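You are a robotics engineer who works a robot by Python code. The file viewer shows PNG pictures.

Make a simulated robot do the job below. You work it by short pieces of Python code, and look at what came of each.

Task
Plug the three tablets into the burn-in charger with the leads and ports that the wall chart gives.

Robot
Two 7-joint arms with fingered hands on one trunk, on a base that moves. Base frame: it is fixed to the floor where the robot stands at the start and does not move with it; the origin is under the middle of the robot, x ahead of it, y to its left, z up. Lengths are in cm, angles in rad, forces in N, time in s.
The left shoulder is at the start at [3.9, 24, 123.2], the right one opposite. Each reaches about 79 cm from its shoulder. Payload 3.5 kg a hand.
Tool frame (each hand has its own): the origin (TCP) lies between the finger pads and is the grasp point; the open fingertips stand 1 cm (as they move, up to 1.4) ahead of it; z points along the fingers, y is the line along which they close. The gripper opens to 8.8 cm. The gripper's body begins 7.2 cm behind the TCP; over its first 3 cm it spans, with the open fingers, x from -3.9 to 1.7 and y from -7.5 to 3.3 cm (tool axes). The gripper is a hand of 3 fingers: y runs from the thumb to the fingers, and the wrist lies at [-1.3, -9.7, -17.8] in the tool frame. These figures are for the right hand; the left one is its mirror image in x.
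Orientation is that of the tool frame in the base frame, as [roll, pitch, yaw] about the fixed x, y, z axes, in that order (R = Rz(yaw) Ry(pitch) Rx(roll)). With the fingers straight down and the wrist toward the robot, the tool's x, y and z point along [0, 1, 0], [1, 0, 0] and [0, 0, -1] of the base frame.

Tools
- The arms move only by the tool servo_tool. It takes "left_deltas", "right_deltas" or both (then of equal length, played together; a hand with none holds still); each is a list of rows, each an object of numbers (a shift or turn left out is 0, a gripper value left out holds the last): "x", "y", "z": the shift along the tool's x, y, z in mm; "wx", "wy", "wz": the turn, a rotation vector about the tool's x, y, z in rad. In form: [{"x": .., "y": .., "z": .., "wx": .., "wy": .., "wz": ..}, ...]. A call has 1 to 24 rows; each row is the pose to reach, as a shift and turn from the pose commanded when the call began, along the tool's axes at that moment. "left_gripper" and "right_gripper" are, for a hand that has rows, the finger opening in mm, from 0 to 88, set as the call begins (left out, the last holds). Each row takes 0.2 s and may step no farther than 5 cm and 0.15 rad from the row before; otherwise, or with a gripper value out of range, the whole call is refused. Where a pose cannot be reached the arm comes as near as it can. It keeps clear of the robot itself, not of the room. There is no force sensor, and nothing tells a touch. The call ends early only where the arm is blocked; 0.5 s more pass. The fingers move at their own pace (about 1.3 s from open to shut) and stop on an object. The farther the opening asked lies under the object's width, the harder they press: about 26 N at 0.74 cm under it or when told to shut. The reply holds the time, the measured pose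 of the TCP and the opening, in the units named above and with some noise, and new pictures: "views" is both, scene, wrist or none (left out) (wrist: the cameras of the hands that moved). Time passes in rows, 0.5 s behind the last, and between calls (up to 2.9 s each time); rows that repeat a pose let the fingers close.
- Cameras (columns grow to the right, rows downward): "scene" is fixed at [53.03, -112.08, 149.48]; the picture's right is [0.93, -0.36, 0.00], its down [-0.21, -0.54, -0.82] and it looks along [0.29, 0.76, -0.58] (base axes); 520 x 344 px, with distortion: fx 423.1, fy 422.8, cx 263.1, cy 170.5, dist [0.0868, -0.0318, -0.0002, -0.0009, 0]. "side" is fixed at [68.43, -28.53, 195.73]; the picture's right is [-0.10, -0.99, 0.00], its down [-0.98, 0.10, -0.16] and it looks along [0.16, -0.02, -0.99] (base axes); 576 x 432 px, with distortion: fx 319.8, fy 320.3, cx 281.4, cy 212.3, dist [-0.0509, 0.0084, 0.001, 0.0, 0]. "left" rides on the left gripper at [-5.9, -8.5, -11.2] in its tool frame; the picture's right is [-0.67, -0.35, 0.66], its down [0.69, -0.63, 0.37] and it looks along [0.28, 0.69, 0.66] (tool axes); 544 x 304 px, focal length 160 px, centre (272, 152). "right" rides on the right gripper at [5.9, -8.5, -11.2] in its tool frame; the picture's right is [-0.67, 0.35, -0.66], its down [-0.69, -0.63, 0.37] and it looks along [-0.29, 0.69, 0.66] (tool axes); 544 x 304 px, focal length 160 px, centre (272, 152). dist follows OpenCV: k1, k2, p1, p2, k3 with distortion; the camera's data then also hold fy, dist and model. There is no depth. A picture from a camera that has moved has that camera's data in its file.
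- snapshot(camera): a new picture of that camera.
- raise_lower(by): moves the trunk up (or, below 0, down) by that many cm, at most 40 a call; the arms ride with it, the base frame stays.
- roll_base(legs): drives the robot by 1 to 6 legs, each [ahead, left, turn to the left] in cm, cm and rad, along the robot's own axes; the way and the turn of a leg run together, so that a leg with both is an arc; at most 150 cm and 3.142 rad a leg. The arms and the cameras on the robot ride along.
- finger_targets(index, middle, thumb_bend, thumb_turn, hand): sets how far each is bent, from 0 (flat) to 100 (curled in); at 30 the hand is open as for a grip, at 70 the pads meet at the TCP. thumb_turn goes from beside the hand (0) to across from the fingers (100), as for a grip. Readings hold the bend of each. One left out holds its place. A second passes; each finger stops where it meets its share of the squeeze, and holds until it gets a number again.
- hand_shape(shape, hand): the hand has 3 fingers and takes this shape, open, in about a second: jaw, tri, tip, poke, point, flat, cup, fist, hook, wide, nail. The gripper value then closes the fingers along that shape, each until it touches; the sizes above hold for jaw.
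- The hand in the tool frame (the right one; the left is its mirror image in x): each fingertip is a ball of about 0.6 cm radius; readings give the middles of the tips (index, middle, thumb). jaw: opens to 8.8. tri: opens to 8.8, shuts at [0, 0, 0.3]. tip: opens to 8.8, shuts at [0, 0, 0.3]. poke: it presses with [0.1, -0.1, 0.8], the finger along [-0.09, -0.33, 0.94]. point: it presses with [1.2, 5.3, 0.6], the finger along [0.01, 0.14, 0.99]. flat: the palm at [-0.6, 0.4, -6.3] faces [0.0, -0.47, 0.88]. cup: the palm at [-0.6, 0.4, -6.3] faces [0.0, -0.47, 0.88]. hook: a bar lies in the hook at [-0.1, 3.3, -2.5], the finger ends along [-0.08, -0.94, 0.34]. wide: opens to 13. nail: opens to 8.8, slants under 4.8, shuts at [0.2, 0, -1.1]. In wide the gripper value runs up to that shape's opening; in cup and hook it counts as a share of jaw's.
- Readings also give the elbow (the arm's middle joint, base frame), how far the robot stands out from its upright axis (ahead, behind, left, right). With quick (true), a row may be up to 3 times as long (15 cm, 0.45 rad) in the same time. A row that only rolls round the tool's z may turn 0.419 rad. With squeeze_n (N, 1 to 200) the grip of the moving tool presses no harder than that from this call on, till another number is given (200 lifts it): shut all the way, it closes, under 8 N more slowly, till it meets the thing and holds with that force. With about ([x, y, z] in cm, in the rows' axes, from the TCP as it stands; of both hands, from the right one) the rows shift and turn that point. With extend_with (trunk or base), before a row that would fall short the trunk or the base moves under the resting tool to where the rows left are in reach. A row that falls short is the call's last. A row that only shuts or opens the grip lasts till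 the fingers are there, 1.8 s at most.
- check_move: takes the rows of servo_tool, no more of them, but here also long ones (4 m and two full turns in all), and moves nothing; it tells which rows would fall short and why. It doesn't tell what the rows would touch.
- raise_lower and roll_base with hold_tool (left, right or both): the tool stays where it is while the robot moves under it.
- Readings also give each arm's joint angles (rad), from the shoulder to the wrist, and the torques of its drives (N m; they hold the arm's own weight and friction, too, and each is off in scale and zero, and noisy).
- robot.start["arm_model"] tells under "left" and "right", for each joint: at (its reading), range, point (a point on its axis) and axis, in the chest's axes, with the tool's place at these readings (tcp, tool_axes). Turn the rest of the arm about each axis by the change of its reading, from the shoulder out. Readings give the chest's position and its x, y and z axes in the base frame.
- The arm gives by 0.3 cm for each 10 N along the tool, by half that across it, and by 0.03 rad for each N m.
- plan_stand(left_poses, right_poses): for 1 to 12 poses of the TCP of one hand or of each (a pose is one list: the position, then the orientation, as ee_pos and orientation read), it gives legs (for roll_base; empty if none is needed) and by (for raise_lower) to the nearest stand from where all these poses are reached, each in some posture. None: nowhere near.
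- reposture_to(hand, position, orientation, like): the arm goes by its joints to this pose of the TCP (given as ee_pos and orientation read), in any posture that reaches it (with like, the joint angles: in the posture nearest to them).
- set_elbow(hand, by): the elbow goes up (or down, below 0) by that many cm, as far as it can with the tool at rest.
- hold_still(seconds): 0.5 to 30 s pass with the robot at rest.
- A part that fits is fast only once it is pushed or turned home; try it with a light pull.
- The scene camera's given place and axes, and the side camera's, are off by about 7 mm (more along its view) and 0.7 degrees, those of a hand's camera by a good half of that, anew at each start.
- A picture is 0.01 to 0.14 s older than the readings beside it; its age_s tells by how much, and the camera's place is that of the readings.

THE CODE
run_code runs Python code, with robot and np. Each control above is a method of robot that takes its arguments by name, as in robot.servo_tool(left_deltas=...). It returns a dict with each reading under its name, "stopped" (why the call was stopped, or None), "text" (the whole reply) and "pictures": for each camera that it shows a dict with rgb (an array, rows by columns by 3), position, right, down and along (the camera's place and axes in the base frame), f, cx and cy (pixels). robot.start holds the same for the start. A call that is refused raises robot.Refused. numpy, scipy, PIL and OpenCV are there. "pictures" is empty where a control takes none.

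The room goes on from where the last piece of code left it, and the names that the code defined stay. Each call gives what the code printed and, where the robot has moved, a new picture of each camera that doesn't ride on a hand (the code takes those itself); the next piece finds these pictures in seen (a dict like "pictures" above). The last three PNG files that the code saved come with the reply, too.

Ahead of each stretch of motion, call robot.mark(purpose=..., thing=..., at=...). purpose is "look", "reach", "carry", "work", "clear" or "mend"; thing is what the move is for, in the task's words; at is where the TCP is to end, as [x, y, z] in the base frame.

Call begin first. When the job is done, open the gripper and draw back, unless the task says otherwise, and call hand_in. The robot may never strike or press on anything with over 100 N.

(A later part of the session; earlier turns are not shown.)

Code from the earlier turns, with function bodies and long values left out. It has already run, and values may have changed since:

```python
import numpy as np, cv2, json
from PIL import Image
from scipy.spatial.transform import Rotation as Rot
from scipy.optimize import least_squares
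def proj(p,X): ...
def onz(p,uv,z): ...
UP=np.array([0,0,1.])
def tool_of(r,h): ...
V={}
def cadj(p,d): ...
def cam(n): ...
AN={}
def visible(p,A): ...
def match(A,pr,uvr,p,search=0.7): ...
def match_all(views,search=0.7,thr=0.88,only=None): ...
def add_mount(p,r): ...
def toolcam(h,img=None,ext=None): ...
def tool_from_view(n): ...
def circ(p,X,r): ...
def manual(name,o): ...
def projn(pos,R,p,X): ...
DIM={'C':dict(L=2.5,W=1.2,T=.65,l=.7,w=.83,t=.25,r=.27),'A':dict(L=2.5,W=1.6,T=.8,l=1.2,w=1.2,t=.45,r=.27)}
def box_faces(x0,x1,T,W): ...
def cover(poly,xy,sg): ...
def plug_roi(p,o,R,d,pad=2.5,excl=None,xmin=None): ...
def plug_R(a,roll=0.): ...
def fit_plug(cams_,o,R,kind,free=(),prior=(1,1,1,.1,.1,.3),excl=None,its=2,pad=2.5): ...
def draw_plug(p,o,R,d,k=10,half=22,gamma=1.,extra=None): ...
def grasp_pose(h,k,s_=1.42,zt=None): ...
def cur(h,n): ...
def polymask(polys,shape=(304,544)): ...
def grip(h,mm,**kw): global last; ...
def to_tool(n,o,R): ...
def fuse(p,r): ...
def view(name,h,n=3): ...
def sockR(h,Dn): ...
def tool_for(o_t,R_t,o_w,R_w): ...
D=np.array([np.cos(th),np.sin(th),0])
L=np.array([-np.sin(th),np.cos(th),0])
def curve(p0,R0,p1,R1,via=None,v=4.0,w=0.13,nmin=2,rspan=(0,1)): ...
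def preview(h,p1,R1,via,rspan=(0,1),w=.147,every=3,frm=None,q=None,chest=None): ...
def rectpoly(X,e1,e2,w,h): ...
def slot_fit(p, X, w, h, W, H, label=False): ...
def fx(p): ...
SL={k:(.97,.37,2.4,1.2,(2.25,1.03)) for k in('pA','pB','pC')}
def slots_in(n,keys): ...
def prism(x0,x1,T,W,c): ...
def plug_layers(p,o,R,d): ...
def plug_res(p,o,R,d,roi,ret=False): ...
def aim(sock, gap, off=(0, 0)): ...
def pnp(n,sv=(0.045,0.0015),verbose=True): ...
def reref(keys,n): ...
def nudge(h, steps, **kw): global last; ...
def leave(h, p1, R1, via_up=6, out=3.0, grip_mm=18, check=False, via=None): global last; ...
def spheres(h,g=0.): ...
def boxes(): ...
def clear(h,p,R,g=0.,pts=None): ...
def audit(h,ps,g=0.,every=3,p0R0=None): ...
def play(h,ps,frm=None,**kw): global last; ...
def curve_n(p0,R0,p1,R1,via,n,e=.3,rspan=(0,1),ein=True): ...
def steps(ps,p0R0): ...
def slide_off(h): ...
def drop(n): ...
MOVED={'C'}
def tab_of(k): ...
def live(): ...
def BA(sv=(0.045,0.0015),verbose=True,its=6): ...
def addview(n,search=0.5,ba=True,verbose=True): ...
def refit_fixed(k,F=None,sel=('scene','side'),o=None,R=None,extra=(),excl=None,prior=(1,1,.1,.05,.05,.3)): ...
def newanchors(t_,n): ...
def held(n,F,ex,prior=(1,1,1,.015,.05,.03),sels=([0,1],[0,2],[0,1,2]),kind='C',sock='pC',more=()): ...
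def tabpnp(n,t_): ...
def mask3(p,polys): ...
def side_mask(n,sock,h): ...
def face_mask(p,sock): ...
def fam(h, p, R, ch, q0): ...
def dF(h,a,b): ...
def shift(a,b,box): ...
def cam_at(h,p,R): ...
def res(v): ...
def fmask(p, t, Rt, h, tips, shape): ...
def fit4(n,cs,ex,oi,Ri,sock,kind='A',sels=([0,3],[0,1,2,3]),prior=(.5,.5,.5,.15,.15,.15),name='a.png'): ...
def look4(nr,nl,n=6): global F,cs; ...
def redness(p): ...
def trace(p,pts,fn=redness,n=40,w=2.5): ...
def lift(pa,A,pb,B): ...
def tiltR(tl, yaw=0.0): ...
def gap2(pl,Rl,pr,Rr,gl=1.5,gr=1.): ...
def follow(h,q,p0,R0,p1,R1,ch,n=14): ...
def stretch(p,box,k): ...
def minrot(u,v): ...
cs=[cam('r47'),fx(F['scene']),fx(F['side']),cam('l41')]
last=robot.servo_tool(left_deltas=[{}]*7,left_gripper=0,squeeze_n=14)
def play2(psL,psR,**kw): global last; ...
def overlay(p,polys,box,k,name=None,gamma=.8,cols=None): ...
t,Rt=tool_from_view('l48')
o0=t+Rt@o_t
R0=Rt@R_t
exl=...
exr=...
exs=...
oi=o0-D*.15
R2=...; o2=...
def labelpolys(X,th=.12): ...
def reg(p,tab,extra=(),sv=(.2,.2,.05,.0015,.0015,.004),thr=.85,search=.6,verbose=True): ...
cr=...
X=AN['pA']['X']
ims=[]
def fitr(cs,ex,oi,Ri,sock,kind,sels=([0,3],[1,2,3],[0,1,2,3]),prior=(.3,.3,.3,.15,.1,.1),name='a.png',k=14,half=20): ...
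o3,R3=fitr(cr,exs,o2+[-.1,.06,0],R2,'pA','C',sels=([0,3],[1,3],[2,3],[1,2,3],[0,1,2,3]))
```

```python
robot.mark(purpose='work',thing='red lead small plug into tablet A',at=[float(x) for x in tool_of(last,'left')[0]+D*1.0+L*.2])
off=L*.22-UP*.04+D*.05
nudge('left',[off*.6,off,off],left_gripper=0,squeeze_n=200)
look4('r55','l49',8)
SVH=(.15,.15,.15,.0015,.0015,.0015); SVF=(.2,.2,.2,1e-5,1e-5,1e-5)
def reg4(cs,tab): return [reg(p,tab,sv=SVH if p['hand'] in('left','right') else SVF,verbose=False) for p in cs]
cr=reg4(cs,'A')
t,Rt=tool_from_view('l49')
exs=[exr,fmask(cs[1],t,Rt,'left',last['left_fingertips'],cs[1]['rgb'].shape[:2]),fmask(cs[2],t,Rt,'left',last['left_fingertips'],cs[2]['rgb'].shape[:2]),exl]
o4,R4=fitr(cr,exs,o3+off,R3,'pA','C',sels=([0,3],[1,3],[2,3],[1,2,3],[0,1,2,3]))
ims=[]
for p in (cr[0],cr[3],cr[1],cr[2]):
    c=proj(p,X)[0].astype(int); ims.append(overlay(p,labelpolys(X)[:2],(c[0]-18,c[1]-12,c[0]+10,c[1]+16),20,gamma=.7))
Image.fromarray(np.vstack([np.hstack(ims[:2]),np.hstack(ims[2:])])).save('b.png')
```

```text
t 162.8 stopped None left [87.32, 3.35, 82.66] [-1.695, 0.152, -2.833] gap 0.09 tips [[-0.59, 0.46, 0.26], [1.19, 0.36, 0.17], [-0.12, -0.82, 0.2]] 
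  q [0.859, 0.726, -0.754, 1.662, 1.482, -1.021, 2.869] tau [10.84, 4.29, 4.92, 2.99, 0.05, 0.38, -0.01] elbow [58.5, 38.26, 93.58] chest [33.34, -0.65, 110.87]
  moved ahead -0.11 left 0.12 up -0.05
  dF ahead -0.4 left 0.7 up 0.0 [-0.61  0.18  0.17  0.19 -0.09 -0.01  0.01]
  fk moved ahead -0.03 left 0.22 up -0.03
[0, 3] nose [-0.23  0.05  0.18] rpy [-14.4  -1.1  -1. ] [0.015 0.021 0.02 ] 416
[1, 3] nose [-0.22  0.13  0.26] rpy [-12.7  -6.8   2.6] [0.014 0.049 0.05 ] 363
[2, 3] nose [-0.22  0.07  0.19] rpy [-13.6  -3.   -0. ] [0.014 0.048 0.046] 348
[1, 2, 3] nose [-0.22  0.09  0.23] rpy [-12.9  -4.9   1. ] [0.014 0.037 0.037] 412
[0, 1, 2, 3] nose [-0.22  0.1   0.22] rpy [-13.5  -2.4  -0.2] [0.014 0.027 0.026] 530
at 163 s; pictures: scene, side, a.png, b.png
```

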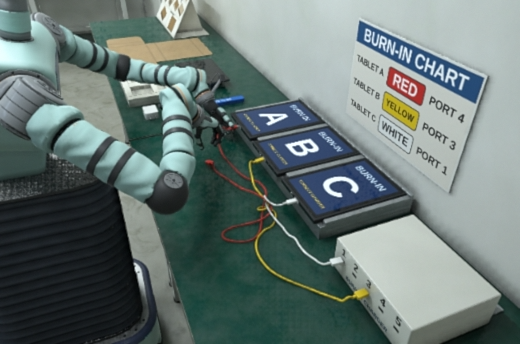

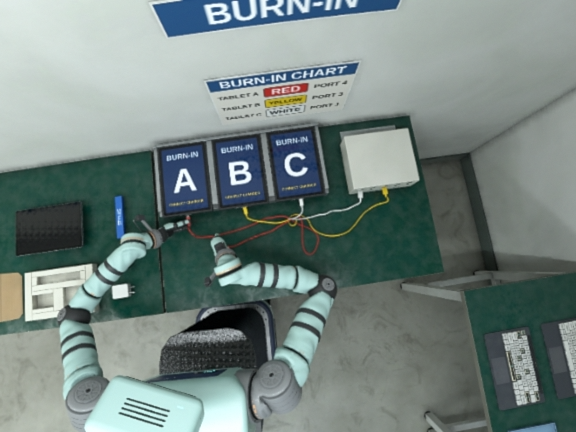

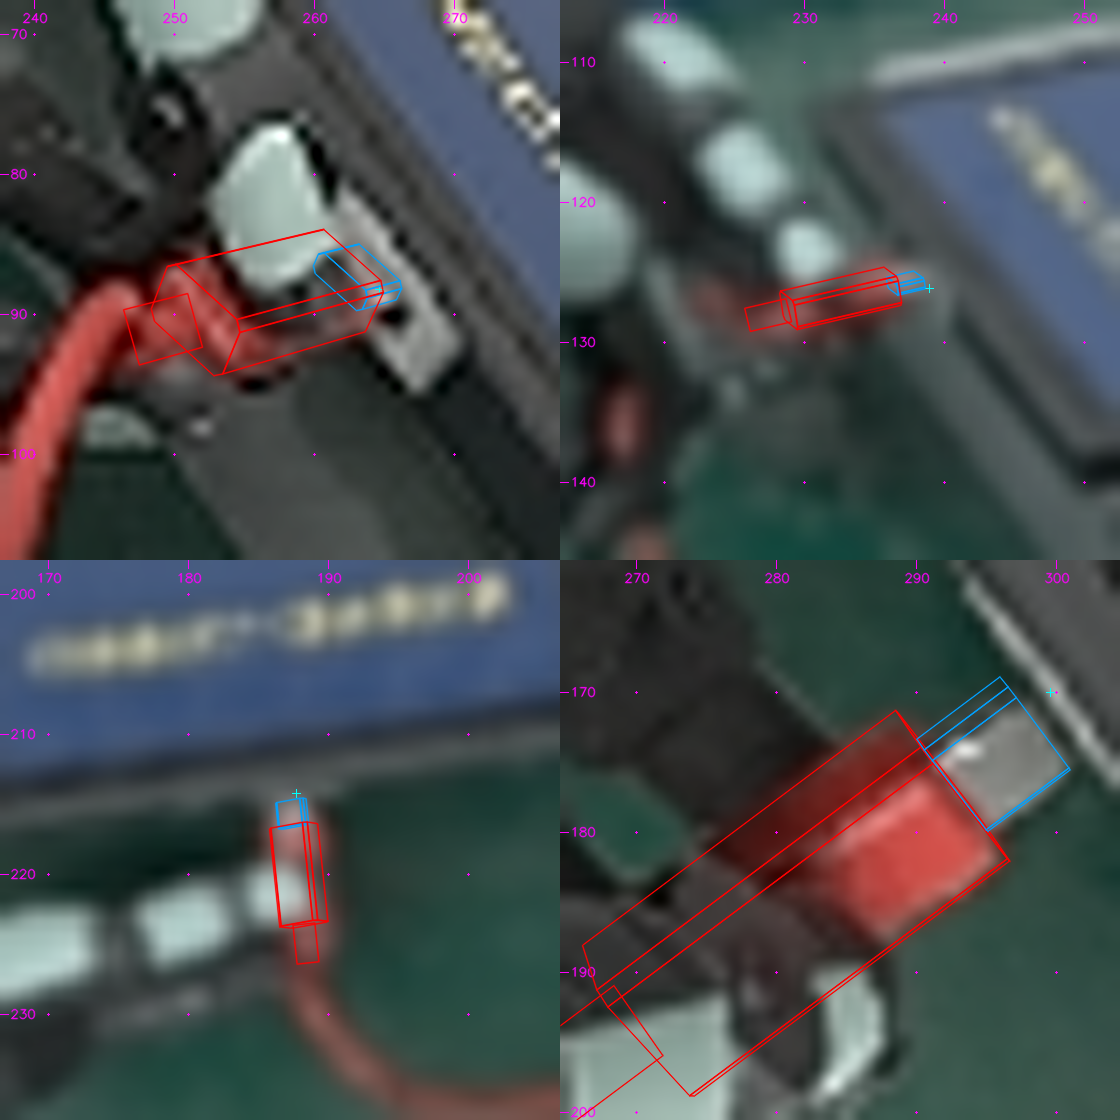

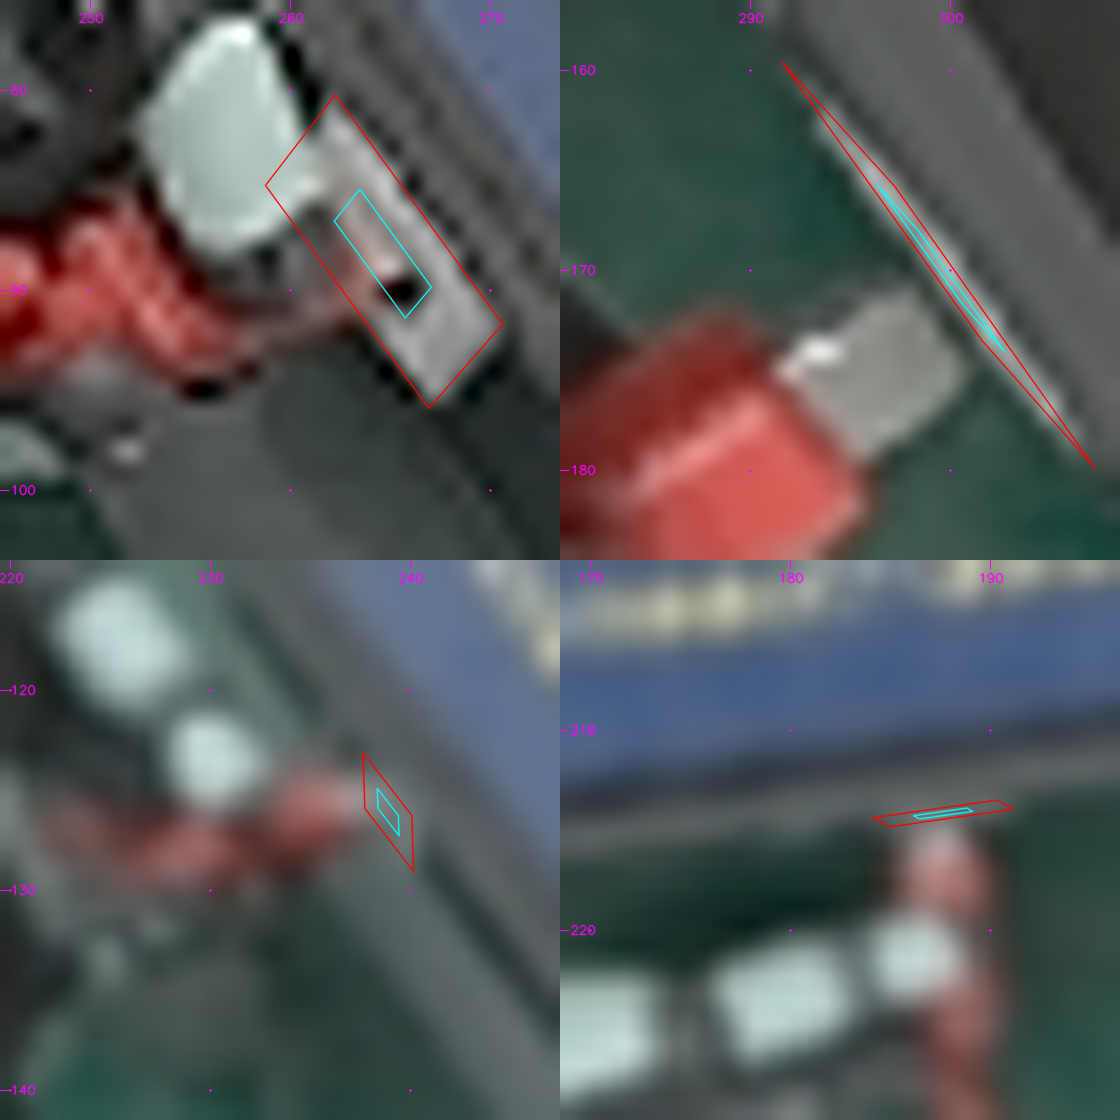

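```python
def realign(h,o,R,sock,kind,gap,off=(0,0),frac=(1,1,1),n=3,shift=np.zeros(3)):
    # plug pose (o,R) is given in the socket's registered frame; returns tool poses as a relative correction
    l=DIM[kind]['l']; tip=o+R[:,0]*l; goal=AN[sock]['X']-D*gap+L*off[0]+UP*off[1]
    rv=Rot.from_matrix(sockR(None,D)@R.T).as_rotvec(); B=np.stack([D,L,UP],1); rv=B@(B.T@rv*np.array(frac))
    p,Rt=tool_of(last,h); tipw=tip+shift; out=[]
    for s_ in np.linspace(0,1,n+1)[1:]:
        Q=Rot.from_rotvec(rv*s_).as_matrix(); out.append((tipw+(goal-tip)*s_+Q@(p-tipw),Q@Rt))
    return out
ps=realign('left',o4,R4,'pA','C',.25,(0,-.03),frac=(.85,1,1),shift=D*.06-L*.06)
print(steps(ps,tool_of(last,'left'))); audit('left',ps,.2,every=3)
play('left',ps)
look4('r56','l50',8); cr=reg4(cs,'A')
t,Rt=tool_from_view('l50')
exl=polymask([[(255,187),(268,185),(274,183),(284,186),(289.5,190),(291,200),(280,215),(250,215)],[(290,158),(300,150),(315,178),(304.5,179),(299.5,171),(294,164)]])
exs=[exr,fmask(cs[1],t,Rt,'left',last['left_fingertips'],cs[1]['rgb'].shape[:2]),fmask(cs[2],t,Rt,'left',last['left_fingertips'],cs[2]['rgb'].shape[:2]),exl]
o5,R5=fitr(cr,exs,X-D*.91,Rot.from_rotvec(-D*.03).as_matrix()@sockR(None,D),'pA','C',sels=([0,3],[1,3],[2,3],[1,2,3],[0,1,2,3]))
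ims=[]
for p in (cr[0],cr[3],cr[1],cr[2]):
    c=proj(p,X)[0].astype(int); ims.append(overlay(p,labelpolys(X)[:2],(c[0]-18,c[1]-12,c[0]+10,c[1]+16),20,gamma=.7))
Image.fromarray(np.vstack([np.hstack(ims[:2]),np.hstack(ims[2:])])).save('b.png')
```

```text
(np.float64(0.05), 0.068)
2 [87.3  3.3 82.5] {'tray': (1.2, 3), 'charger': (58.4, 2), 'table': (1.9, 6)} elb [56. 28. 86.] [ 0.72  0.27 -0.26  1.64  1.3  -1.8   2.95] 0.0
3 every row is in reach
t 164.7 stopped None left [87.29, 3.42, 82.72] [-1.899, 0.169, -2.871] gap 0.0 tips [[-0.56, 0.69, 0.42], [1.05, 0.4, 0.43], [-0.09, -0.59, 0.23]] 
  q [0.771, 0.436, -0.422, 1.658, 1.368, -1.642, 2.998] tau [11.05, 3.15, 3.43, 4.09, 0.03, 0.33, 0.0] elbow [57.68, 31.55, 88.43] chest [33.34, -0.68, 110.89]
  err [0.01 0.12 0.19] [-0.002  0.001 -0.008]
[0, 3] nose [-0.15 -0.03 -0.09] rpy [ 4.1 -0.1 -1.6] [0.015 0.029 0.021] 509
[1, 3] nose [-0.14  0.03  0.  ] rpy [ 6.1 -4.8  0.9] [0.015 0.064 0.045] 444
[2, 3] nose [-0.15  0.02 -0.02] rpy [ 6.2 -3.7  0. ] [0.014 0.067 0.046] 438
[1, 2, 3] nose [-0.15  0.03 -0.  ] rpy [ 6.4 -3.9  0.2] [0.014 0.049 0.034] 489
[0, 1, 2, 3] nose [-0.15 -0.01 -0.07] rpy [ 4.5 -0.6 -1.3] [0.016 0.031 0.022] 607
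at 165 s; pictures: scene, side, a.png, b.png
```

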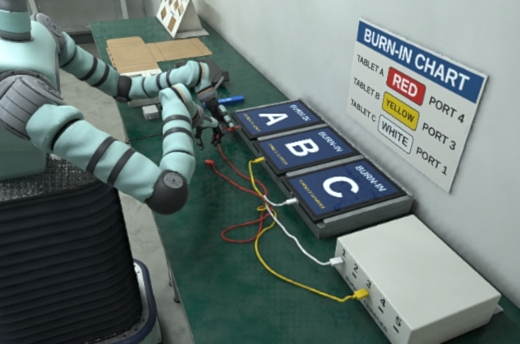

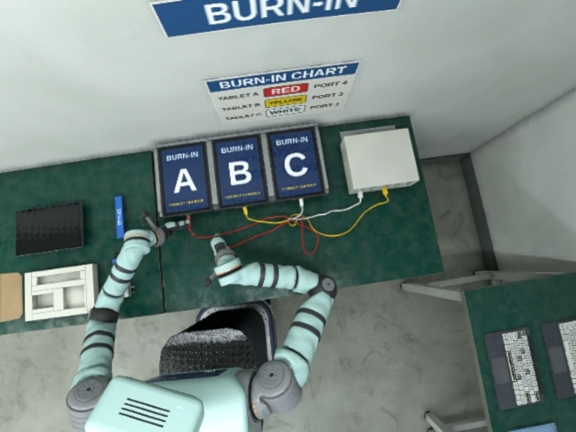

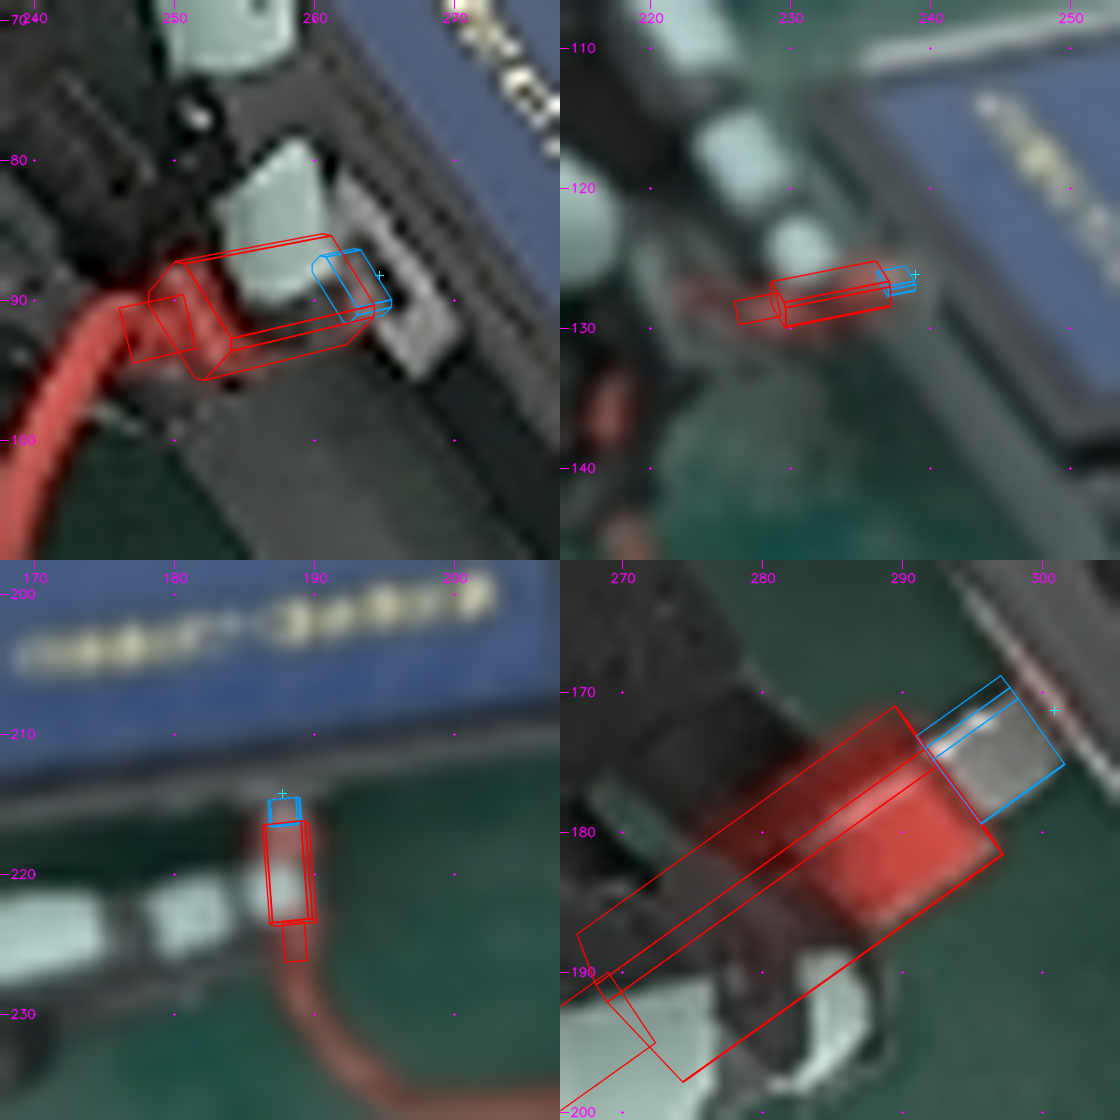

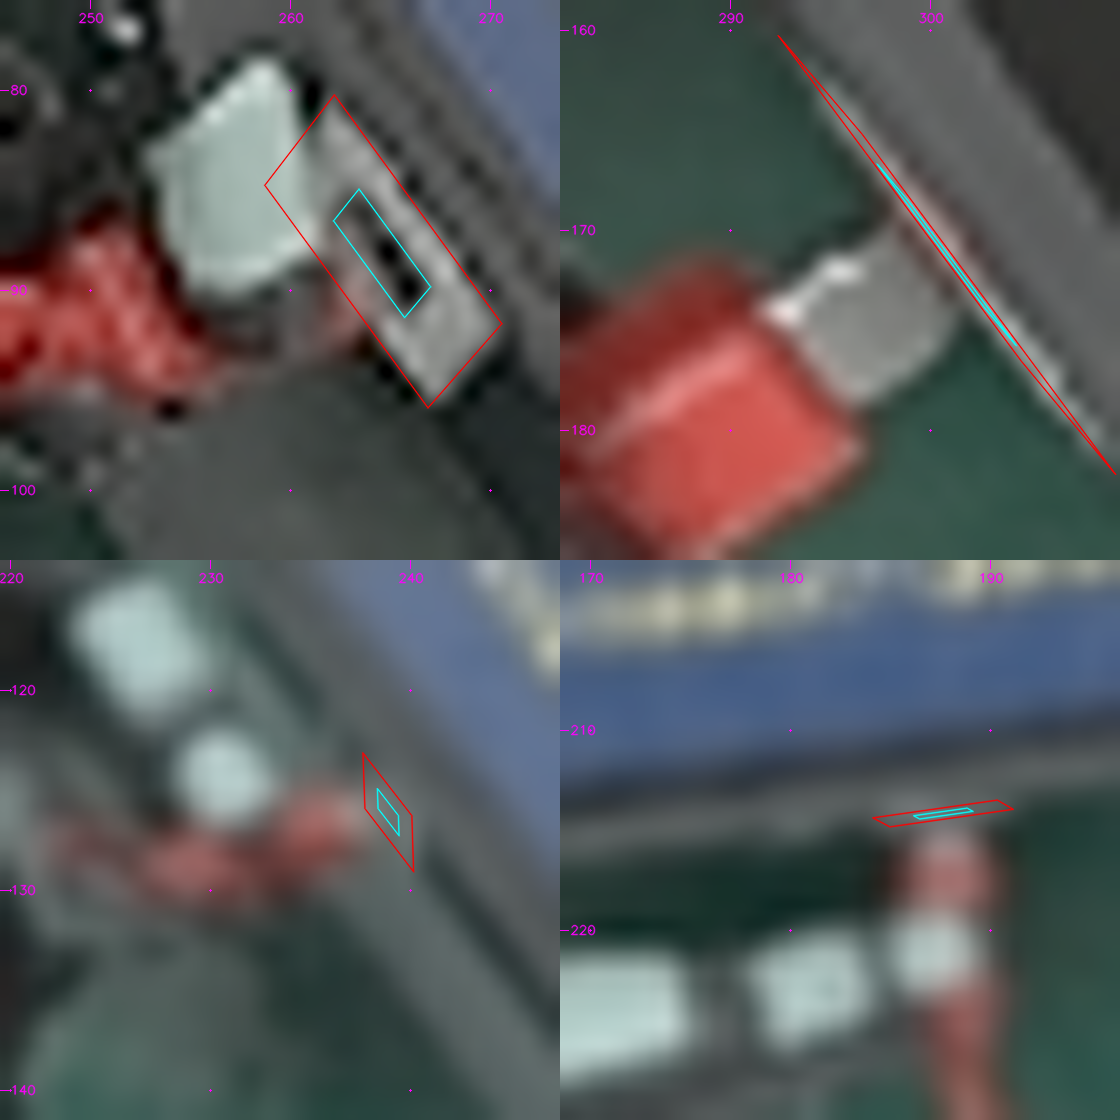

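```python
f0=last
p,R=tool_of(last,'left'); tipw=X+D*(.06-.15)-L*.06
Q=Rot.from_rotvec(-D*np.radians(3)).as_matrix(); pa=tipw+Q@(p-tipw)+UP*.01; Ra=Q@R
play('left',[(pa,Ra),(pa+D*.2,Ra),(pa+D*.4,Ra),(pa+D*.62,Ra)])
print(dF('left',f0,last))
look4('r57','l51',6); cr=reg4(cs,'A')
t,Rt=tool_from_view('l51')
def facemask(p,X,depth=3.):
    # what lies on or behind the socket face in a grazing view
    q=proj(p,np.array([X+L*3-D*.05,X-L*3-D*.05,X-L*3+D*depth,X+L*3+D*depth])); return polymask([q],p['rgb'].shape[:2])
exl0=polymask([[(255,187),(268,185),(274,183),(284,186),(289.5,189),(291,200),(280,215),(250,215)]])
exs=[exr,fmask(cs[1],t,Rt,'left',last['left_fingertips'],cs[1]['rgb'].shape[:2]),fmask(cs[2],t,Rt,'left',last['left_fingertips'],cs[2]['rgb'].shape[:2]),exl0|facemask(cr[3],X)]
o5,R5=fitr(cr,exs,X-D*.5,sockR(None,D),'pA','C',sels=([1,2,3],[0,1,2,3]))
ims=[]
for p in (cr[0],cr[3],cr[1],cr[2]):
    c=proj(p,X)[0].astype(int); ims.append(overlay(p,labelpolys(X)[:2],(c[0]-18,c[1]-12,c[0]+10,c[1]+16),20,gamma=.7))
Image.fromarray(np.vstack([np.hstack(ims[:2]),np.hstack(ims[2:])])).save('b.png')
```

```text
t 166.0 stopped None left [87.76, 3.45, 82.7] [-1.851, 0.16, -2.861] gap 0.0 tips [[-0.42, 0.56, 0.43], [1.13, 0.5, 0.43], [0.09, -0.58, 0.18]] 
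  q [0.761, 0.428, -0.396, 1.628, 1.379, -1.592, 2.943] tau [13.19, 3.51, 4.97, 4.02, -0.67, 0.96, 0.17] elbow [56.94, 31.62, 88.63] chest [33.27, -0.45, 111.02]
  err [-0.15  0.01 -0.01] [ 0.004 -0.002  0.002]
[ 6.8 -1.5  0.8]
[1, 2, 3] nose [ 0.11  0.05 -0.02] rpy [ 5.6 -2.1 -0.9] [0.015 0.05  0.042] 294
[0, 1, 2, 3] nose [ 0.11  0.   -0.08] rpy [ 5.6 -0.4 -2.1] [0.015 0.032 0.026] 399
at 166 s; pictures: scene, side, a.png, b.png
```

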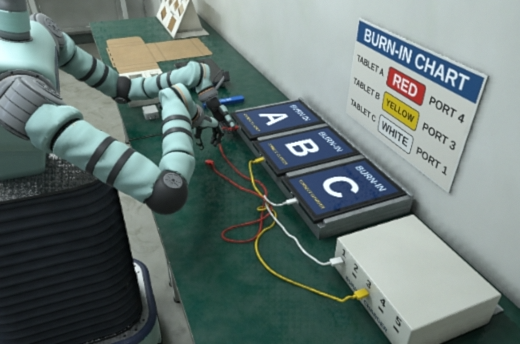

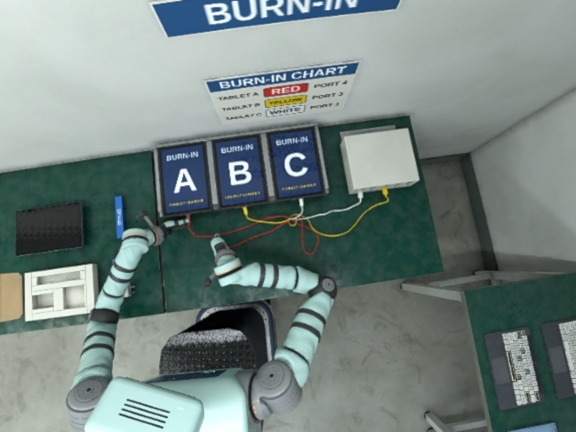

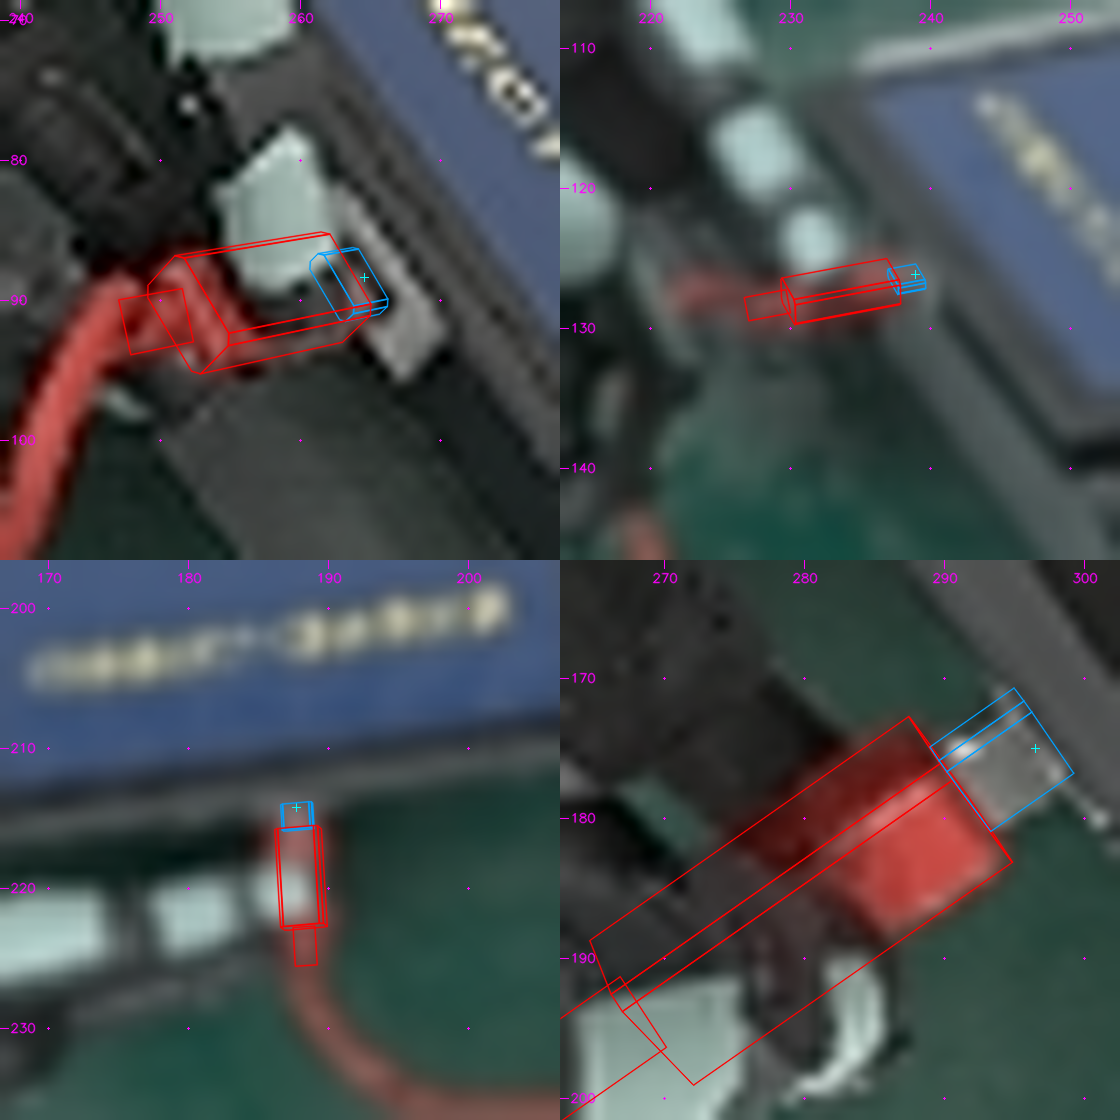

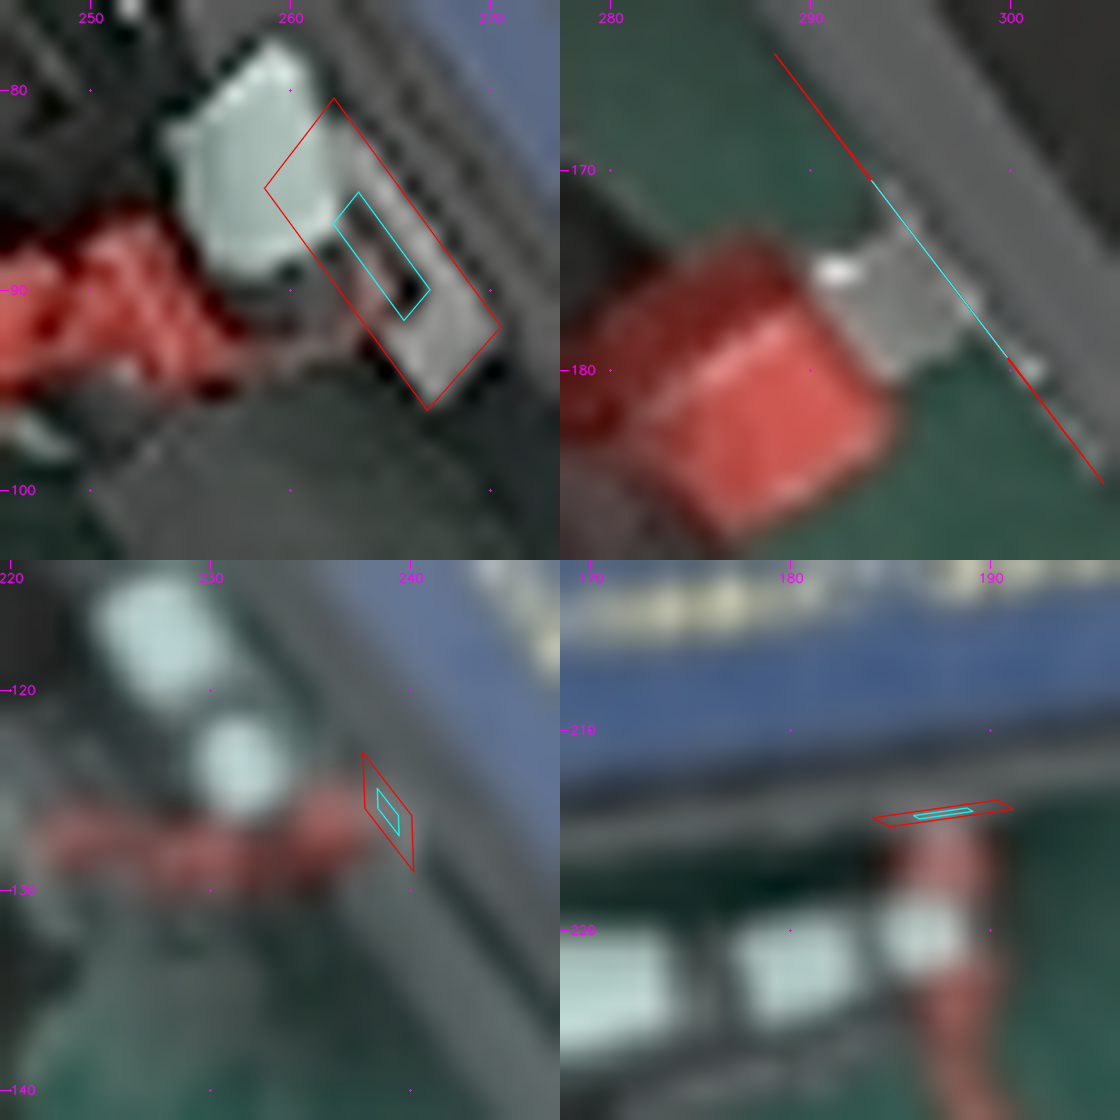

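```python
p,R=tool_of(last,'left'); tipw=X+D*(.06+.1)-L*.06
Q=Rot.from_rotvec(-D*np.radians(3)).as_matrix(); pa=tipw+Q@(p-tipw)+UP*.02; Ra=Q@R
play('left',[(pa+D*.2,Ra),(pa+D*.4,Ra),(pa+D*.6,Ra)])
print(dF('left',f0,last))
look4('r58','l52',6); cr=reg4(cs,'A')
t,Rt=tool_from_view('l52')
exs=[exr,fmask(cs[1],t,Rt,'left',last['left_fingertips'],cs[1]['rgb'].shape[:2]),fmask(cs[2],t,Rt,'left',last['left_fingertips'],cs[2]['rgb'].shape[:2]),exl0|facemask(cr[3],X)]
o5,R5=fitr(cr,exs,X-D*.3,sockR(None,D),'pA','C',sels=([1,2,3],[0,1,2,3]))
ims=[]
for p in (cr[0],cr[3],cr[1],cr[2]):
    c=proj(p,X)[0].astype(int); ims.append(overlay(p,labelpolys(X)[:2],(c[0]-18,c[1]-12,c[0]+10,c[1]+16),20,gamma=.7))
Image.fromarray(np.vstack([np.hstack(ims[:2]),np.hstack(ims[2:])])).save('b.png')
```

```text
t 167.0 stopped None left [88.05, 3.53, 82.37] [-1.805, 0.148, -2.854] gap 0.0 tips [[-0.47, 0.56, 0.39], [1.11, 0.59, 0.4], [0.22, -0.54, 0.2]] 
  q [0.747, 0.415, -0.374, 1.599, 1.391, -1.545, 2.882] tau [15.33, 4.55, 7.17, 3.86, -1.51, 1.96, 0.38] elbow [56.87, 31.4, 88.03] chest [33.07, -0.58, 110.98]
  err [-0.31  0.06 -0.33] [ 0.005  0.001 -0.   ]
[15.5 -2.6  1.8]
[1, 2, 3] nose [ 0.19 -0.07  0.03] rpy [  3.6 -15.2  -5.1] [0.011 0.04  0.035] 316
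[0, 1, 2, 3] nose [ 0.19 -0.06 -0.07] rpy [11.6 -7.  -3.5] [0.01  0.028 0.025] 451
at 167 s; pictures: scene, side, a.png, b.png
```

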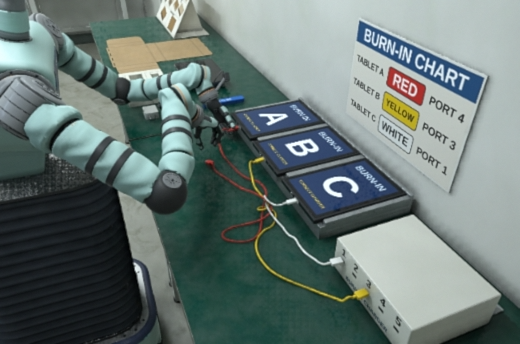

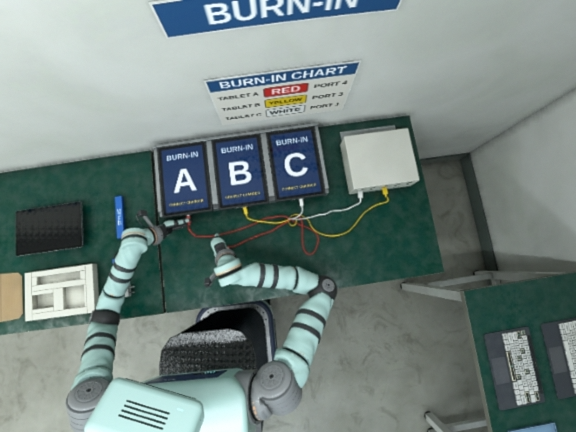

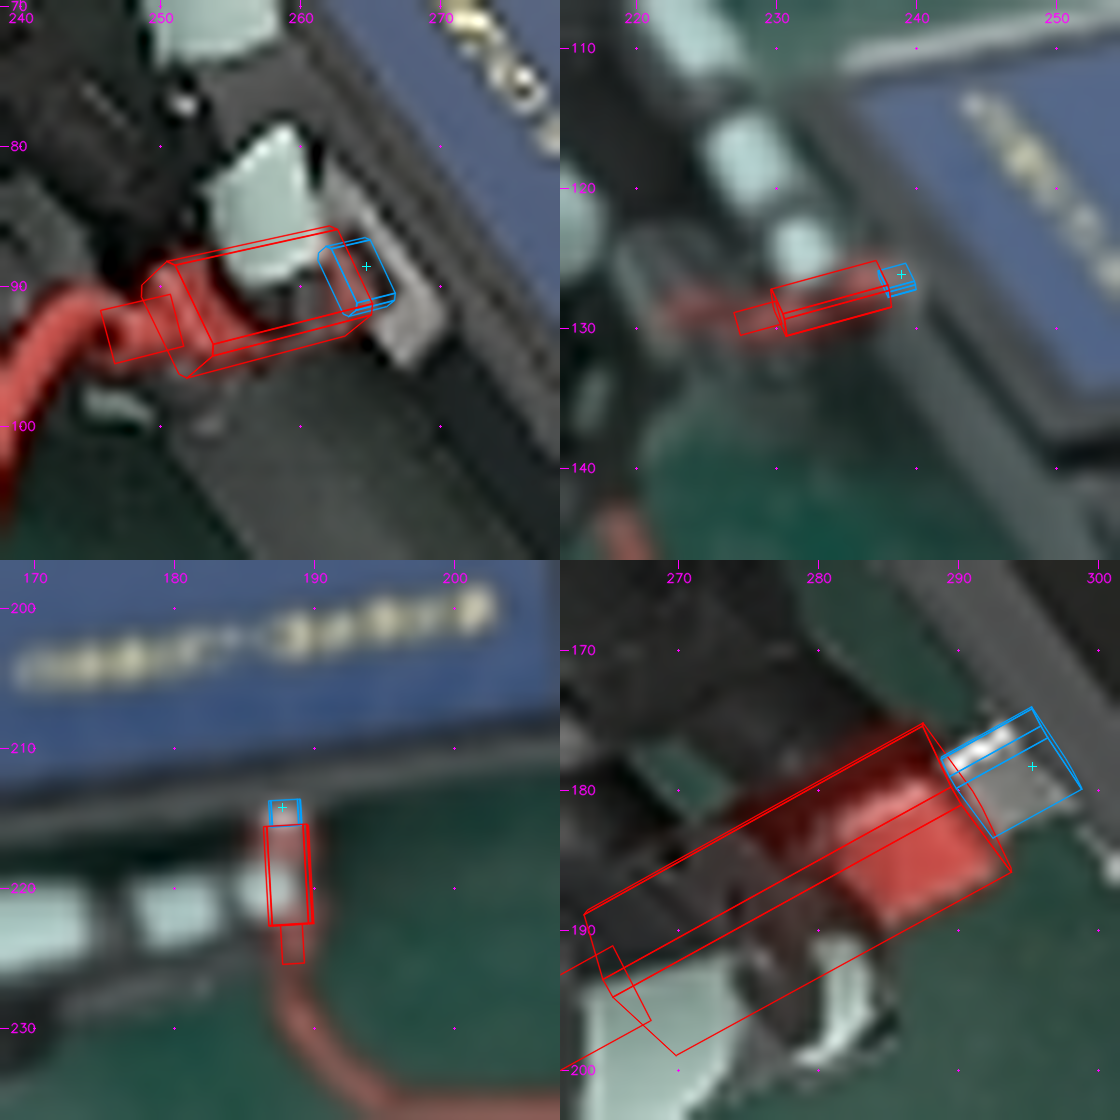

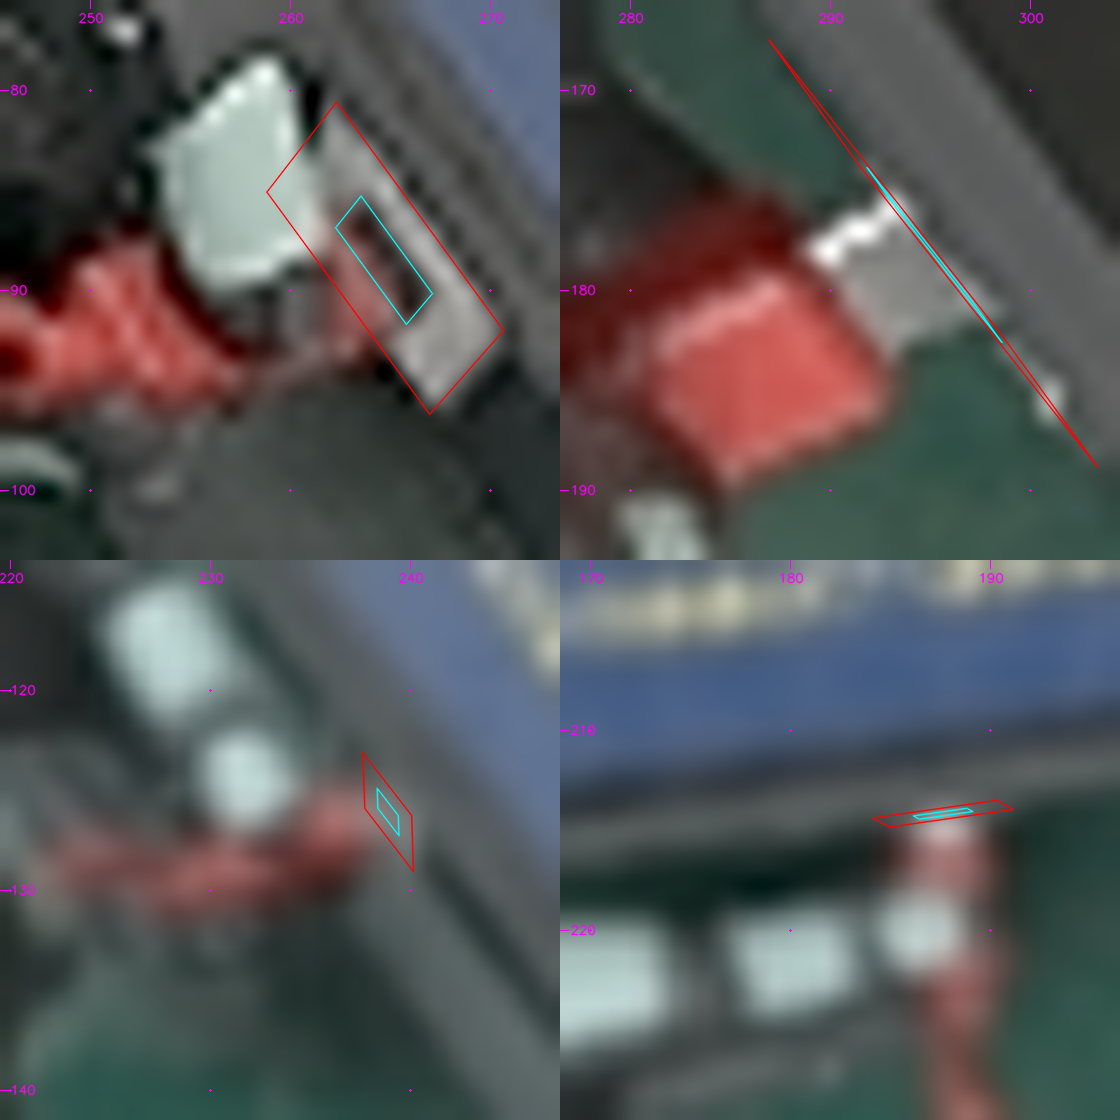

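```python
for nr,nl,oi in (('r53','l47',X-D*.6+UP*.15+L*.1),('r57','l51',X-D*.55),('r58','l52',X-D*.47-UP*.1)):
    c2=[reg(cam(nr),'A',sv=SVH,verbose=False),reg(cam(nl),'A',sv=SVH,verbose=False)]
    e2=[exr,exl0|facemask(c2[1],X)]
    print(nr,nl); fitr(c2,e2,oi,Rot.from_rotvec(-L*.08).as_matrix()@sockR(None,D),'pA','C',sels=([0,1],),name=None)
    # nose length still visible before the label plane, from the grazing left view
ims=[]
for nl in ('l47','l50','l51','l52'):
    p=reg(cam(nl),'A',sv=SVH,verbose=False); c=proj(p,X)[0].astype(int)
    ims.append(overlay(p,[np.array([X-D*d_+L*1.2,X-D*d_-L*1.2]) for d_ in (0,.25,.5,.75)],(c[0]-20,c[1]-12,c[0]+8,c[1]+16),20,gamma=.7))
Image.fromarray(np.vstack([np.hstack(ims[:2]),np.hstack(ims[2:])])).save('b.png')
print([k for k in V.keys()])
```

```text
r53 l47
[0, 1] nose [-0.03  0.08  0.27] rpy [ 2.4 -8.7  1.1] [0.016 0.037 0.041] 340
r57 l51
[0, 1] nose [ 0.1  -0.01 -0.1 ] rpy [ 4.9 -0.5 -2.4] [0.018 0.04  0.033] 306
r58 l52
[0, 1] nose [ 0.2  -0.04 -0.09] rpy [-1.3 -7.  -4.3] [0.014 0.039 0.035] 280
['l0', 'r0', 'l1', 'r1', 'l2', 'scene', 'side', 'l3', 'l4', 'l5', 'l6', 'l7', 'l12', 'r2', 'r3', 'r4', 'r5', 'r6', 'r7', 'r8', 'r13', 'r14', 'r15', 'r16', 'r17', 'r22', 'r23', 'r24', 'r25', 'r26', 'l13', 'l14', 'l15', 'l16', 'l17', 'r27', 'l18', 'r28', 'l19', 'l20', 'l21', 'l22', 'l23', 'l24', 'r29', 'l25', 'l26', 'r30', 'r31', 'l27', 'r32', 'l28', 'r33', 'l29', 'r34', 'l30', 'r35', 'l31', 'r36', 'l32', 'r37', 'l33', 'r38', 'l34', 'r39', 'l35', 'r40', 'l36', 'r41', 'l37', 'r42', 'r43', 'r44', 'l38', 'r45', 'l39', 'r46', 'l40', 'r46b', 'l40b', 'r47', 'l41', 'r48', 'l42', 'r49', 'l43', 'r50', 'l44', 'r51', 'l45', 'r52', 'l46', 'r53', 'l47', 'r54', 'l48', 'r55', 'l49', 'r56', 'l50', 'r57', 'l51', 'r58', 'l52']
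at 167 s; pictures: b.png
```

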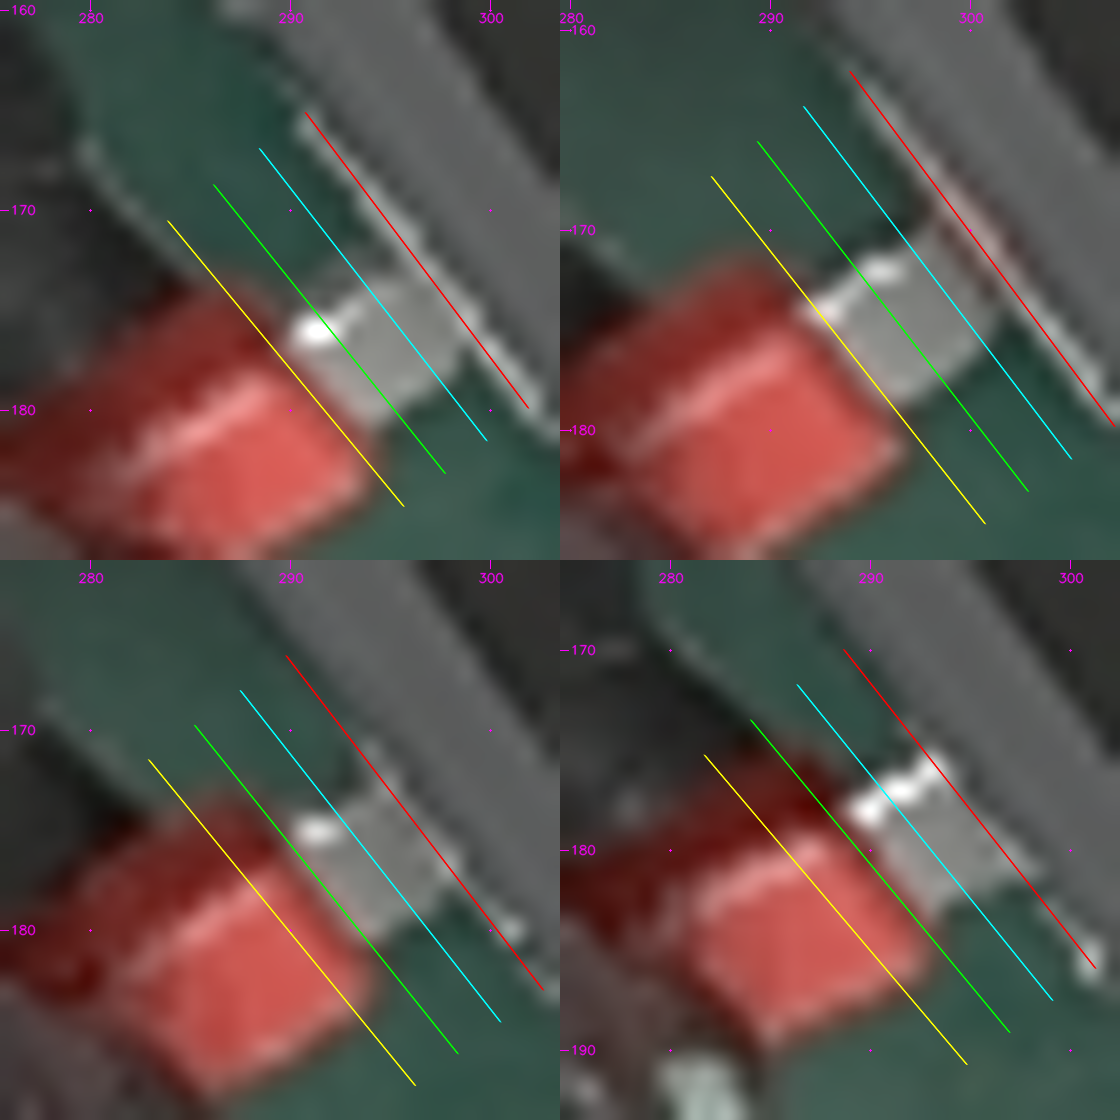

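```python
off=UP*.33-L*.13
nudge('left',[off*.5,off+D*.05,off+D*.2])
print(dF('left',f0,last))
def chk(nr,nl,oi,Ri=None,n=6):
    global cr,o5,R5
    look4(nr,nl,n); cr=reg4(cs,'A'); t,Rt=tool_from_view(nl)
    exs=[exr,fmask(cs[1],t,Rt,'left',last['left_fingertips'],cs[1]['rgb'].shape[:2]),fmask(cs[2],t,Rt,'left',last['left_fingertips'],cs[2]['rgb'].shape[:2]),exl0|facemask(cr[3],X)]
    o5,R5=fitr(cr,exs,oi,sockR(None,D) if Ri is None else Ri,'pA','C',sels=([0,3],[1,2,3],[0,1,2,3]))
    p=cr[3]; c=proj(p,X)[0].astype(int)
    overlay(p,[np.array([X-D*d_+L*1.2,X-D*d_-L*1.2]) for d_ in (0,.25,.5,.75)],(c[0]-24,c[1]-14,c[0]+10,c[1]+20),20,'b.png',gamma=.7)
chk('r59','l53',X-D*.3)
```

```text
t 167.9 stopped None left [88.48, 3.35, 82.78] [-1.805, 0.146, -2.851] gap 0.0 tips [[-0.44, 0.73, 0.34], [1.04, 0.46, 0.42], [0.22, -0.54, 0.2]] 
  q [0.759, 0.415, -0.374, 1.592, 1.396, -1.55, 2.89] tau [16.25, 5.28, 7.5, 4.75, -1.33, 1.87, 0.32] elbow [57.25, 31.61, 88.09] chest [33.13, -0.62, 110.84]
  moved ahead 0.42 left -0.20 up 0.41
  dF ahead -2.7 left 2.6 up 3.1 [ 0.92  0.73  0.33  0.89  0.18 -0.09 -0.06]
  fk moved ahead 0.30 left -0.12 up 0.13
[12.8 -0.1  5. ]
[0, 3] nose [ 0.47 -0.02 -0.19] rpy [-2.   6.3  2.3] [0.021 0.053 0.049] 181
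[1, 2, 3] nose [ 0.51  0.04 -0.06] rpy [-0.5  1.4  3.1] [0.024 0.054 0.05 ] 175
[0, 1, 2, 3] nose [ 0.49  0.01 -0.14] rpy [-1.3  4.8  2.7] [0.018 0.038 0.034] 262
at 168 s; pictures: scene, side, a.png, b.png
```

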